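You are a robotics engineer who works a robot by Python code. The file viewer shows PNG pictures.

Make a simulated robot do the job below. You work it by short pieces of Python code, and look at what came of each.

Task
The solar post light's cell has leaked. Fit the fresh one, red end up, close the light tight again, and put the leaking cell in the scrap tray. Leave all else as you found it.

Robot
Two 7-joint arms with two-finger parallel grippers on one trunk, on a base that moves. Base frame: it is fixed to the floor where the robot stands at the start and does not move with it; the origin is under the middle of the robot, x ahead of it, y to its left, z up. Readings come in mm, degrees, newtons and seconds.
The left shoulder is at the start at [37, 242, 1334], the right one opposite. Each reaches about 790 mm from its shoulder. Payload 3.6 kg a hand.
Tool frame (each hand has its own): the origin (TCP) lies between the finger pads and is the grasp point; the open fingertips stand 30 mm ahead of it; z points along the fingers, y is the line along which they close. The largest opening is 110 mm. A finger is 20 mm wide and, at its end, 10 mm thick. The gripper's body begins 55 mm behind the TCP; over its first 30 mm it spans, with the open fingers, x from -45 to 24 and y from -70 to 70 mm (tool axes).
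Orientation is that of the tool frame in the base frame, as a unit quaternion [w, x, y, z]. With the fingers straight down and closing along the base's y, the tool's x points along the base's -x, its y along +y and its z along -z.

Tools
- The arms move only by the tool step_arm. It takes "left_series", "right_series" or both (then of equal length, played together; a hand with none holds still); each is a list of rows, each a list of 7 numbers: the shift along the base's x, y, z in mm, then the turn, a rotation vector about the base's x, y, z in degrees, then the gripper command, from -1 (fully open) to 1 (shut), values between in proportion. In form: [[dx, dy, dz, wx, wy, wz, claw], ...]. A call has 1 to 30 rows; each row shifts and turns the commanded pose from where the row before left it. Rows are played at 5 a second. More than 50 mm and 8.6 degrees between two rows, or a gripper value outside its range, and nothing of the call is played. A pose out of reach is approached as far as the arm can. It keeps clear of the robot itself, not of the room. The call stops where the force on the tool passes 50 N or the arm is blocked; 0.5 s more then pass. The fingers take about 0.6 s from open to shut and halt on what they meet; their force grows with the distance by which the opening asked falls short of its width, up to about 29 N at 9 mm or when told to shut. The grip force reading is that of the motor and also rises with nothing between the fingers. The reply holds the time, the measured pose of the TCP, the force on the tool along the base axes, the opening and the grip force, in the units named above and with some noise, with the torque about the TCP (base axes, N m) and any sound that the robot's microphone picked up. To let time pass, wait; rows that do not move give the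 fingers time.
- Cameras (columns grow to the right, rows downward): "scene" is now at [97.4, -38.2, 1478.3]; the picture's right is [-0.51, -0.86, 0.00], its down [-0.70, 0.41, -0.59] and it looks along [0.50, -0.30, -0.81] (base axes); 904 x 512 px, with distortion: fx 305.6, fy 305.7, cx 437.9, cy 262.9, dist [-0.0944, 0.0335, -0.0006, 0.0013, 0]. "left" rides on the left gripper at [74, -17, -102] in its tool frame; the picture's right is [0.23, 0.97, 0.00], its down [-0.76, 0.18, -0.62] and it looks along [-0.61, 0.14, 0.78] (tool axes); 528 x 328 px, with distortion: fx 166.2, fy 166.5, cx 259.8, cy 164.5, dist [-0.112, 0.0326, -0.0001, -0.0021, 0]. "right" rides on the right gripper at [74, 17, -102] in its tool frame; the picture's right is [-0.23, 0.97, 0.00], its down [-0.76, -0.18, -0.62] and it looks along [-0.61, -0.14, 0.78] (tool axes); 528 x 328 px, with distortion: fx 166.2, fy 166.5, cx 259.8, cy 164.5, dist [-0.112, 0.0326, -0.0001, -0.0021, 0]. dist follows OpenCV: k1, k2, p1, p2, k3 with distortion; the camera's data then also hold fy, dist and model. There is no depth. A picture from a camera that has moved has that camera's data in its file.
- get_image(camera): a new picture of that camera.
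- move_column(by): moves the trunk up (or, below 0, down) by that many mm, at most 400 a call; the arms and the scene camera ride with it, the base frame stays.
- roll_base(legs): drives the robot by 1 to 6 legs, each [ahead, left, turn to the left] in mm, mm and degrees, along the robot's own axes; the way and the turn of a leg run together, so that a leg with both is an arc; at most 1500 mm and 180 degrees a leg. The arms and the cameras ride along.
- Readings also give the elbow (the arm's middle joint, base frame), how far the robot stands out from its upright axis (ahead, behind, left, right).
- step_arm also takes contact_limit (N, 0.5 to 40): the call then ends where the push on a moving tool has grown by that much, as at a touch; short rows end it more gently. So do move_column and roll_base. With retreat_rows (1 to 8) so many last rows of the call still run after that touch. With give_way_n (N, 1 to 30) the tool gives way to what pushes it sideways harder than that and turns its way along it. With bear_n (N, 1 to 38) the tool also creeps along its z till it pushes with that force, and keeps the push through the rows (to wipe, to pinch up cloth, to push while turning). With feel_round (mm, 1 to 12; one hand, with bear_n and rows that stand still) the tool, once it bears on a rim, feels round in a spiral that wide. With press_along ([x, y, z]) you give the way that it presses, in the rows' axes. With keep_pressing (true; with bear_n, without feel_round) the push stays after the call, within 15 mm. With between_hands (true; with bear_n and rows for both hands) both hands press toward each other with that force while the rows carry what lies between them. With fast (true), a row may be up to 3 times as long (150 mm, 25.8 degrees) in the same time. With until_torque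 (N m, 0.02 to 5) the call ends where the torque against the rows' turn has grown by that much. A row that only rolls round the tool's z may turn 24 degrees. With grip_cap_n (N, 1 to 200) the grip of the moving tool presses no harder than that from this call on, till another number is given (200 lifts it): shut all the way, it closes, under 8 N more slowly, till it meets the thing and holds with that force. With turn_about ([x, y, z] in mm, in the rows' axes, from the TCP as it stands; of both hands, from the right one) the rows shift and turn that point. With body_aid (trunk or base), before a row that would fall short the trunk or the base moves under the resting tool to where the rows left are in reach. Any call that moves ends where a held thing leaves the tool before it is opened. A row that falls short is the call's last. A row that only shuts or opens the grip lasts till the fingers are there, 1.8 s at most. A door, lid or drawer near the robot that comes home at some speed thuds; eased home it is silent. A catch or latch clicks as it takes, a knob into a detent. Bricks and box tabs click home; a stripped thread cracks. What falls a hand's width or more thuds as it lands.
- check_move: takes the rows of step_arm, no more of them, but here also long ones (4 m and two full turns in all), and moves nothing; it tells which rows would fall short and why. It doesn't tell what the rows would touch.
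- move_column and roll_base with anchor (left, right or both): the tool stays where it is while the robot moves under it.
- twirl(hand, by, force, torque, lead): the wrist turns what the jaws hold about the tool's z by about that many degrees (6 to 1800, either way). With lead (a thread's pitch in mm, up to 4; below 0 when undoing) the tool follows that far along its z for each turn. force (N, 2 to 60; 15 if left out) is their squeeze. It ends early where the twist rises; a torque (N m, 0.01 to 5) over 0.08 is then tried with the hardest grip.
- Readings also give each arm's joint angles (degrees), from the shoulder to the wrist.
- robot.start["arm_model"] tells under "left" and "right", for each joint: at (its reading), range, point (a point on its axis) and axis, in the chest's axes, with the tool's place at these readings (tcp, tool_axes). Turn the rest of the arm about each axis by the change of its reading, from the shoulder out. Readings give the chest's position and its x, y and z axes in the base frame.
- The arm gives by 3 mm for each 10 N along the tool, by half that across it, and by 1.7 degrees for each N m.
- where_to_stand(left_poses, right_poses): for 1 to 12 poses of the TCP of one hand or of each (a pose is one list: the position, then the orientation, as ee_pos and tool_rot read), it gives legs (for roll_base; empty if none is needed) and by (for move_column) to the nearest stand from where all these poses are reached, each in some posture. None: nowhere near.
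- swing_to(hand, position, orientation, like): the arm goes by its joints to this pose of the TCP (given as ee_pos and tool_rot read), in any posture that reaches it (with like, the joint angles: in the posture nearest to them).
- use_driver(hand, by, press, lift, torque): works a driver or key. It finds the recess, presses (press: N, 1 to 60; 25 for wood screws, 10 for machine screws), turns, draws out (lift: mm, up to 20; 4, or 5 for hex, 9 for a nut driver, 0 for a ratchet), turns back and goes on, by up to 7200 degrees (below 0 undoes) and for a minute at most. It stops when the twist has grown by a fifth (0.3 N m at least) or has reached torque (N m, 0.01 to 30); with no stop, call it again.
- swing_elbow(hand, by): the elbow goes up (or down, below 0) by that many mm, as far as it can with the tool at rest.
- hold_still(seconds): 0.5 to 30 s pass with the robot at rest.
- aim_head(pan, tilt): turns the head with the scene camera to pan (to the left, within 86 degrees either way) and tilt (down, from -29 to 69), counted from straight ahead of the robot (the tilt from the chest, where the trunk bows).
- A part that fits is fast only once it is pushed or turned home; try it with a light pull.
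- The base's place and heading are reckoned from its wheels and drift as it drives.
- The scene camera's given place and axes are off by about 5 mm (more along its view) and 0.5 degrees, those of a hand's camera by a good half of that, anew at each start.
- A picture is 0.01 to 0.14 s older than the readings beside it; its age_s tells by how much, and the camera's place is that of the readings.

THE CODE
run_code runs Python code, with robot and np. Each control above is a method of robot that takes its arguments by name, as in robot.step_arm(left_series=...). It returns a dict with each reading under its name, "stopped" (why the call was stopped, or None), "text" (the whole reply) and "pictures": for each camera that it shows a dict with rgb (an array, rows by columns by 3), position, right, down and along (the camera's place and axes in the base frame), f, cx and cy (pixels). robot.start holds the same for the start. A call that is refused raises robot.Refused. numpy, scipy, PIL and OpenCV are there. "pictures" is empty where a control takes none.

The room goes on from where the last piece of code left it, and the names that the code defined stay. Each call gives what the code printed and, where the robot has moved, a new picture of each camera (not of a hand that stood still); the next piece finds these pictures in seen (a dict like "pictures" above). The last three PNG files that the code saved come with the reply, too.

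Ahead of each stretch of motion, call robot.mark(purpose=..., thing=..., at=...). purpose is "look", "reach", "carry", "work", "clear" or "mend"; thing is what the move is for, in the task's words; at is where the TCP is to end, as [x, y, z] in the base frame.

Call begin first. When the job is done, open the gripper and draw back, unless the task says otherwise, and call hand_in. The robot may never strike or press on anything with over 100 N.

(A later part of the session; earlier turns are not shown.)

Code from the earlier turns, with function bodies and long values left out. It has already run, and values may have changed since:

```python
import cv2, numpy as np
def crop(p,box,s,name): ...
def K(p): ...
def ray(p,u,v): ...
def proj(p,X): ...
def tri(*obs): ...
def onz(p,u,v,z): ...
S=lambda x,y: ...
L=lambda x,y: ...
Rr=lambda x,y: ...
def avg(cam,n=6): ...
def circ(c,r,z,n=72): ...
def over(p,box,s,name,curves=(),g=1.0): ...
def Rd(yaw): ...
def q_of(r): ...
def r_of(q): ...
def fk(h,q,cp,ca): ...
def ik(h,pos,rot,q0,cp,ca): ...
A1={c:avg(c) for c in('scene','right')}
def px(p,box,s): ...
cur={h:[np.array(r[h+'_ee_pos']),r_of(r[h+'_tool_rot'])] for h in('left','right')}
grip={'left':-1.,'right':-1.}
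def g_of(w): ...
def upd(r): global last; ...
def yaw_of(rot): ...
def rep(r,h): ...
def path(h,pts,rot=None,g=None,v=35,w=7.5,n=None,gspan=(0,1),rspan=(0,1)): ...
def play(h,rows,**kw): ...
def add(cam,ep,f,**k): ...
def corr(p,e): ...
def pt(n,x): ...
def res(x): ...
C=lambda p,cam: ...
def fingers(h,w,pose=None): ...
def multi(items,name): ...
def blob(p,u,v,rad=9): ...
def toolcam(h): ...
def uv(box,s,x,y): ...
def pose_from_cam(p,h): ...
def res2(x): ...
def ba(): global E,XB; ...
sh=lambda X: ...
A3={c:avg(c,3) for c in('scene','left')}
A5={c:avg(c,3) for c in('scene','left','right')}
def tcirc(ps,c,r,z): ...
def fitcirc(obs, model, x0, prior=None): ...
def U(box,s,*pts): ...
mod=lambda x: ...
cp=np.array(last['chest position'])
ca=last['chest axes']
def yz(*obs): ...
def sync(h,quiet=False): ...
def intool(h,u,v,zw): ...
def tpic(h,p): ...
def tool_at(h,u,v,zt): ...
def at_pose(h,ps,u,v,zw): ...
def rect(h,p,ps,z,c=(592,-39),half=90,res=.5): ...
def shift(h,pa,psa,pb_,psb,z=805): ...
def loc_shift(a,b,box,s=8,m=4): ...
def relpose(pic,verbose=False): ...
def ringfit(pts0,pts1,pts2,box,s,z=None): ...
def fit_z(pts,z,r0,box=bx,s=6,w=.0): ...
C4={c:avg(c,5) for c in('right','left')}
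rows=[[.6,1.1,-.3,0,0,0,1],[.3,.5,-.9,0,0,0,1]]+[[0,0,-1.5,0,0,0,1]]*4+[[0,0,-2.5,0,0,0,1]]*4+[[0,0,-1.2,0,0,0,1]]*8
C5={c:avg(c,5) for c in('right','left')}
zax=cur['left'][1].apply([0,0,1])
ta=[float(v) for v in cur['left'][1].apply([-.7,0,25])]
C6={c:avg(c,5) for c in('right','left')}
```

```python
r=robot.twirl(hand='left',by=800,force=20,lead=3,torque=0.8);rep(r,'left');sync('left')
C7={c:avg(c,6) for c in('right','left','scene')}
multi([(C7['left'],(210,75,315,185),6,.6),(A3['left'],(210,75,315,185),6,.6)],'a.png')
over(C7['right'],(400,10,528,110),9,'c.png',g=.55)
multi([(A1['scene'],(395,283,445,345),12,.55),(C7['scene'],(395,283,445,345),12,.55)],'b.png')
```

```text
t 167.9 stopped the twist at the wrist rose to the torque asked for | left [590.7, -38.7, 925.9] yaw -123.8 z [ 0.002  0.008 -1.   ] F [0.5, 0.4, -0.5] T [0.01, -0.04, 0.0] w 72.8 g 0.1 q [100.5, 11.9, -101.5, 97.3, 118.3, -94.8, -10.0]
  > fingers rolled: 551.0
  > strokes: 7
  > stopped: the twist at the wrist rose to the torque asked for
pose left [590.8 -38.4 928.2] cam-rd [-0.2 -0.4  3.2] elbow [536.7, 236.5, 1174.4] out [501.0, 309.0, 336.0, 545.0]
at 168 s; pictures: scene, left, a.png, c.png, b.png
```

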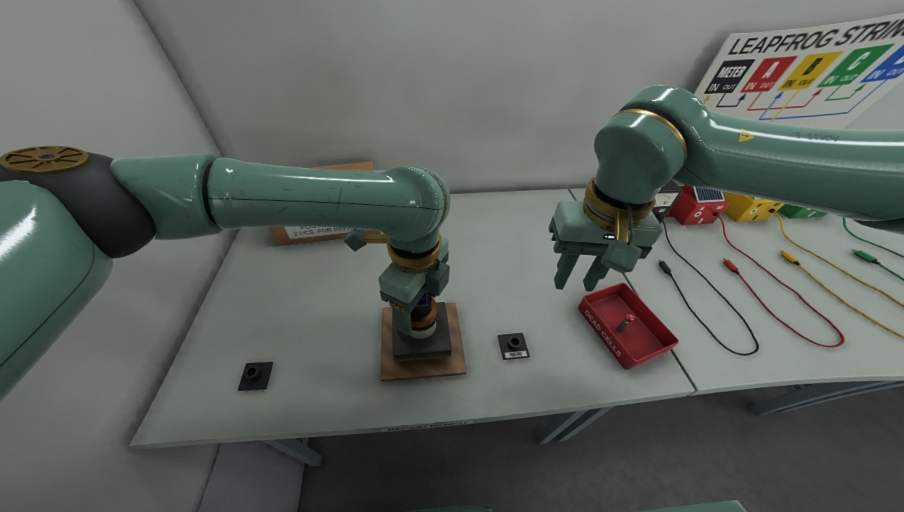

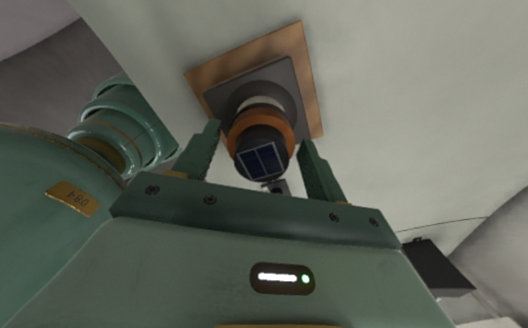

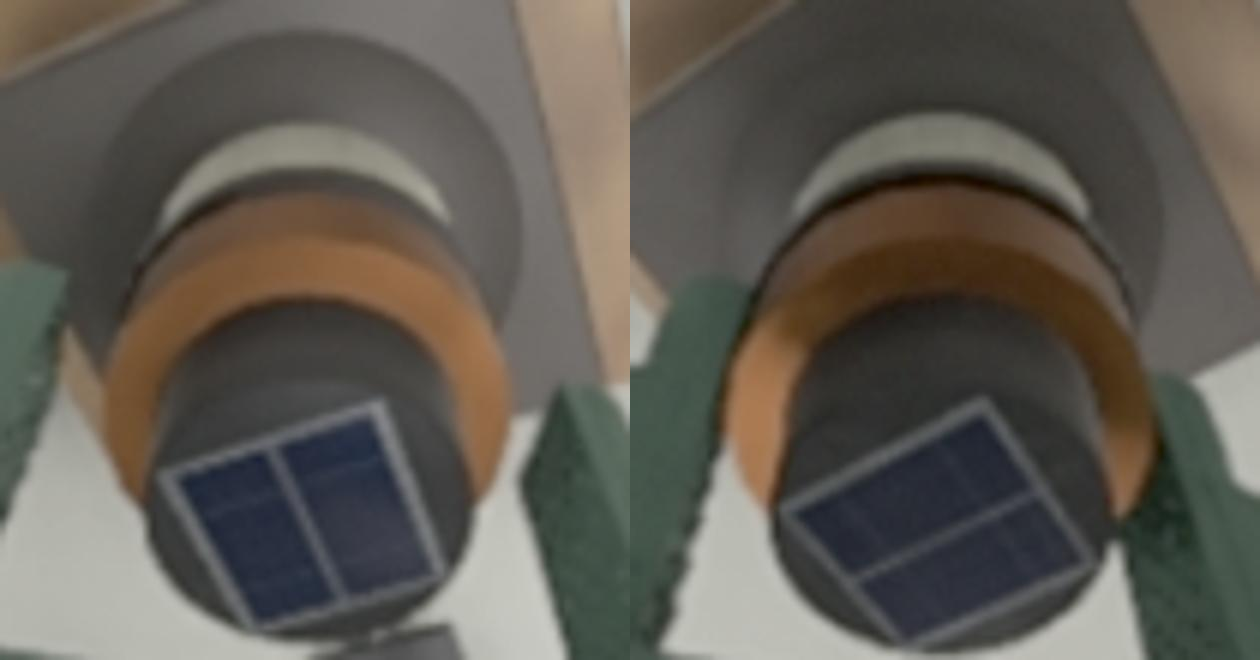

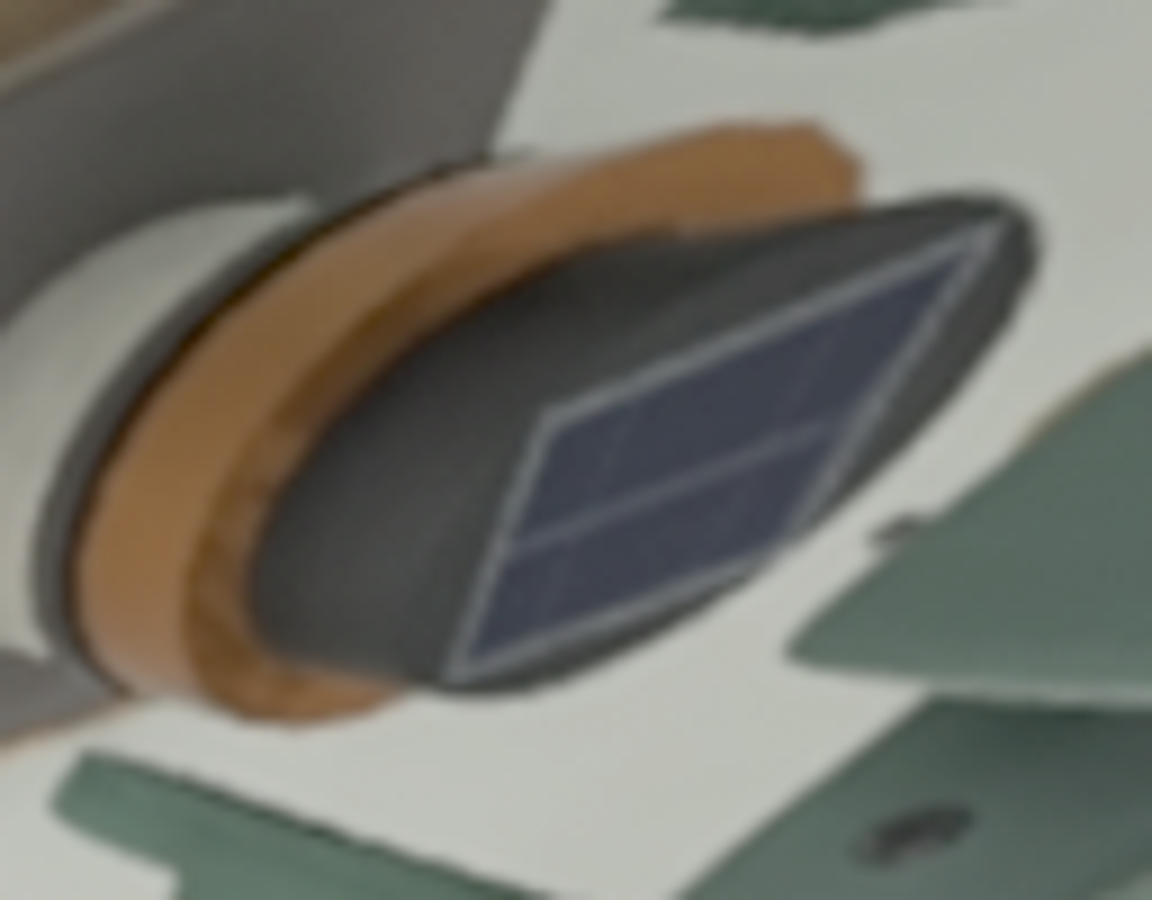

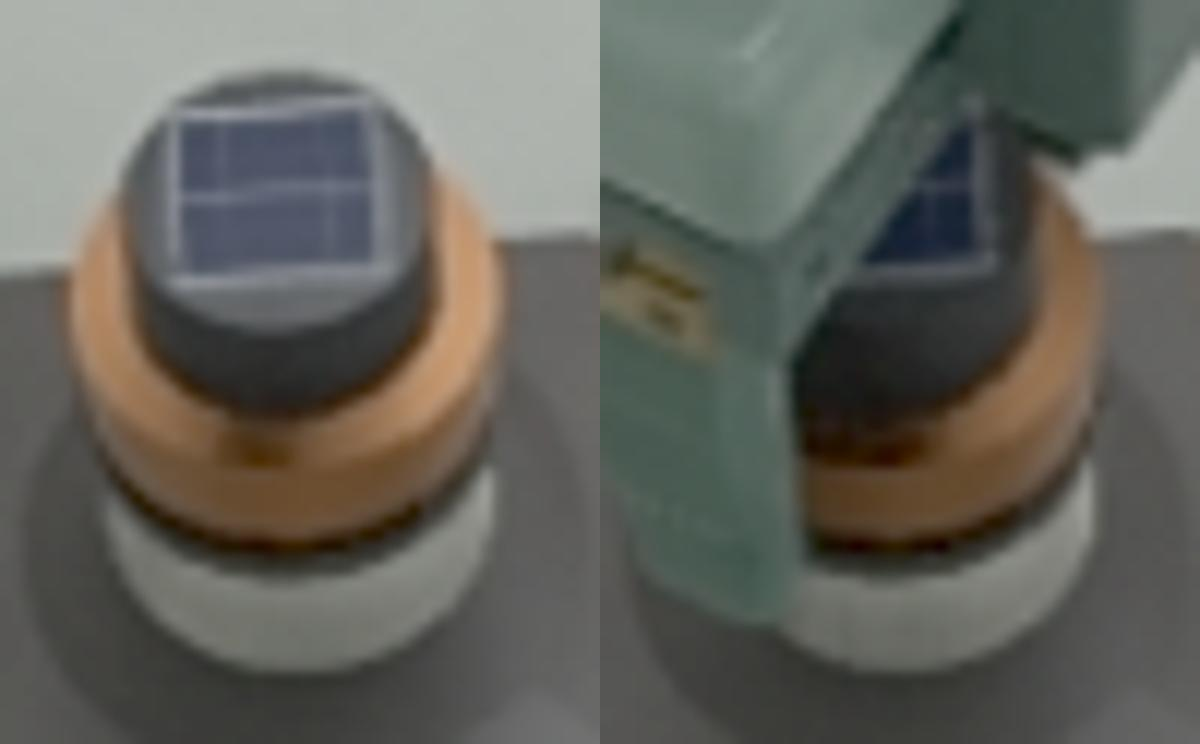

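```python
p0=cur['left'][0];END=[600,85,1045]
q,e,el=ik('left',np.array(END),Rd(-90),np.array(last['left_joint angles']),cp,ca);print(el,e)
grip['left']=g_of(73)
rl=path('left',[[p0[0],p0[1],985],[594,0,1030],END],Rd(-90),-1.,n=10,rspan=(.3,1),gspan=(0,.5))
rr=[[0,0,0,0,0,0,-1.]]*len(rl)
if el[1]<355:
    robot.mark(purpose='clear',thing="solar post light",at=END)
    r=robot.step_arm(left_series=rl,right_series=rr);rep(r,'left');sync('left')
    F={c:avg(c,8) for c in('right','left','scene')}
    multi([(A1['scene'],(395,283,445,345),12,.55),(F['scene'],(395,283,445,345),12,.55)],'a.png')
    multi([(F['scene'],(570,275,690,380),5,.7),(F['right'],(128,80,238,180),5.2,.7)],'b.png')
    for n,b in(('panel',(406,286,432,310)),('ring',(399,306,439,326)),('diffuser',(402,331,438,343)),('board',(376,360,472,386)),('stand',(495,328,535,363)),('stand L',(232,356,280,396)),('tray',(574,290,610,345))):print(n,loc_shift(A1['scene'],F['scene'],b,s=16))
```

```text
[ 485.23106551  348.86819625 1267.17147077] 0.004511708148692755
t 170.2 stopped None | left [599.8, 84.3, 1043.9] yaw -89.8 z [ 0.    -0.003 -1.   ] F [0.2, 0.9, 0.1] T [-0.01, 0.01, -0.02] w 109.8 g 0.1 q [120.3, 33.3, -104.2, 109.2, 136.2, -98.7, 12.9]
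  > left joints allow a turn about the tool's z of: [230.0, -190.0]
  > right joints allow a turn about the tool's z of: [340.0, -40.0]
pose left [ 599.4   84.9 1045.5] cam-rd [-1.2  0.2  1.7] elbow [484.3, 350.5, 1266.8] out [520.0, 309.0, 456.0, 545.0]
panel (array([ 0.125, -0.125]), 0.9972202181816101)
ring (array([ 0.125, -0.125]), 0.9836806654930115)
diffuser (array([ 0.1875, -0.0625]), 0.9969412684440613)
board (array([ 0.1875, -0.0625]), 0.9973381757736206)
stand (array([0., 0.]), 0.9995442032814026)
stand L (array([0.   , 0.125]), 0.9920333623886108)
tray (array([0., 0.]), 0.9993854761123657)
at 170 s; pictures: scene, right, left, a.png, b.png
```

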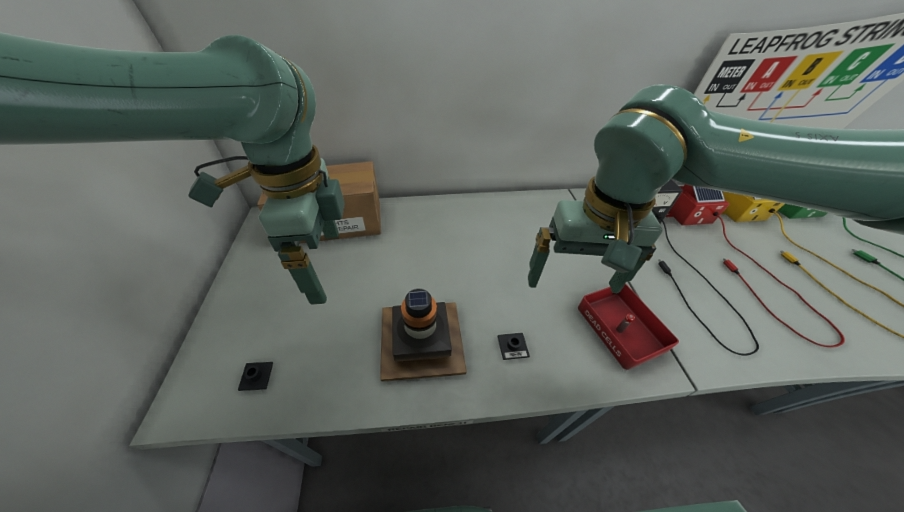

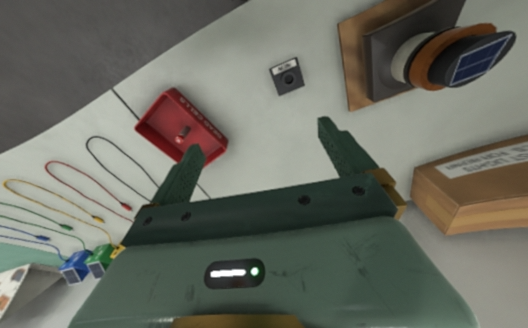

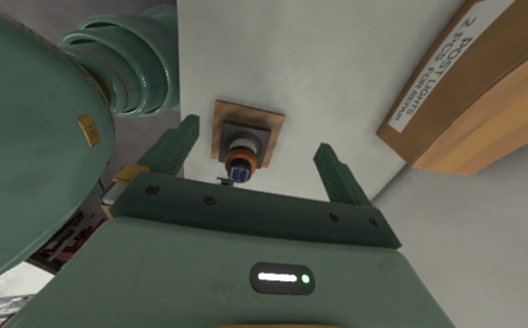

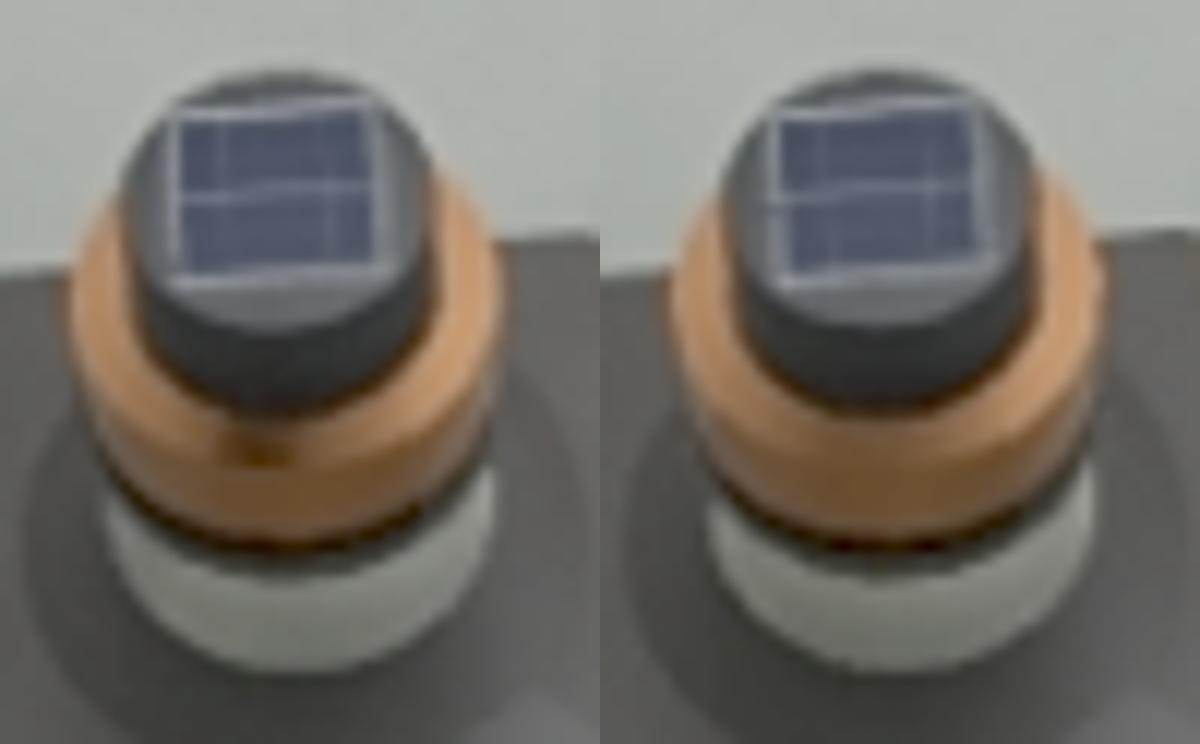

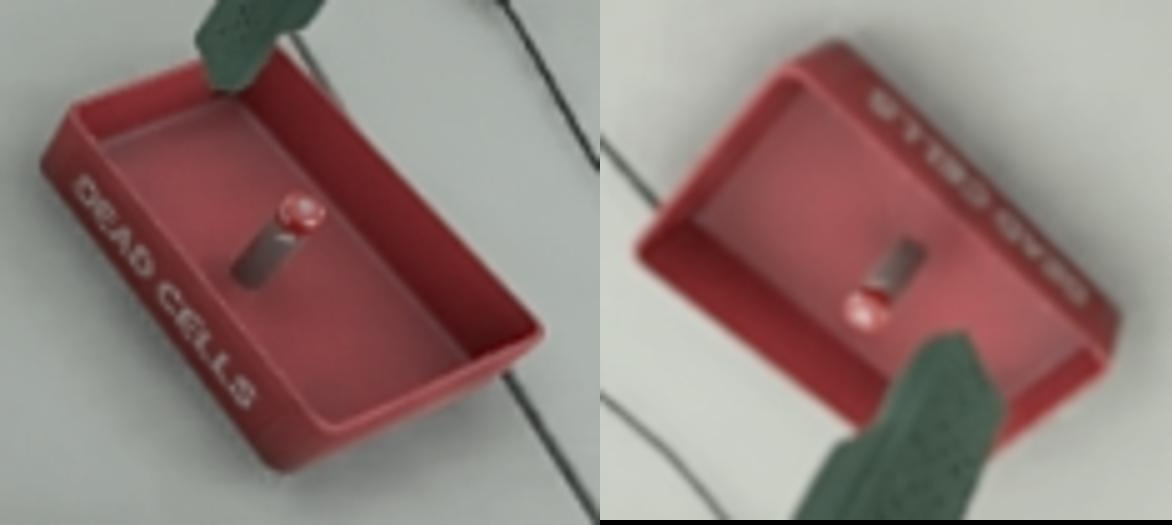

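Request:
hand_in()

```text
Handed in.
```

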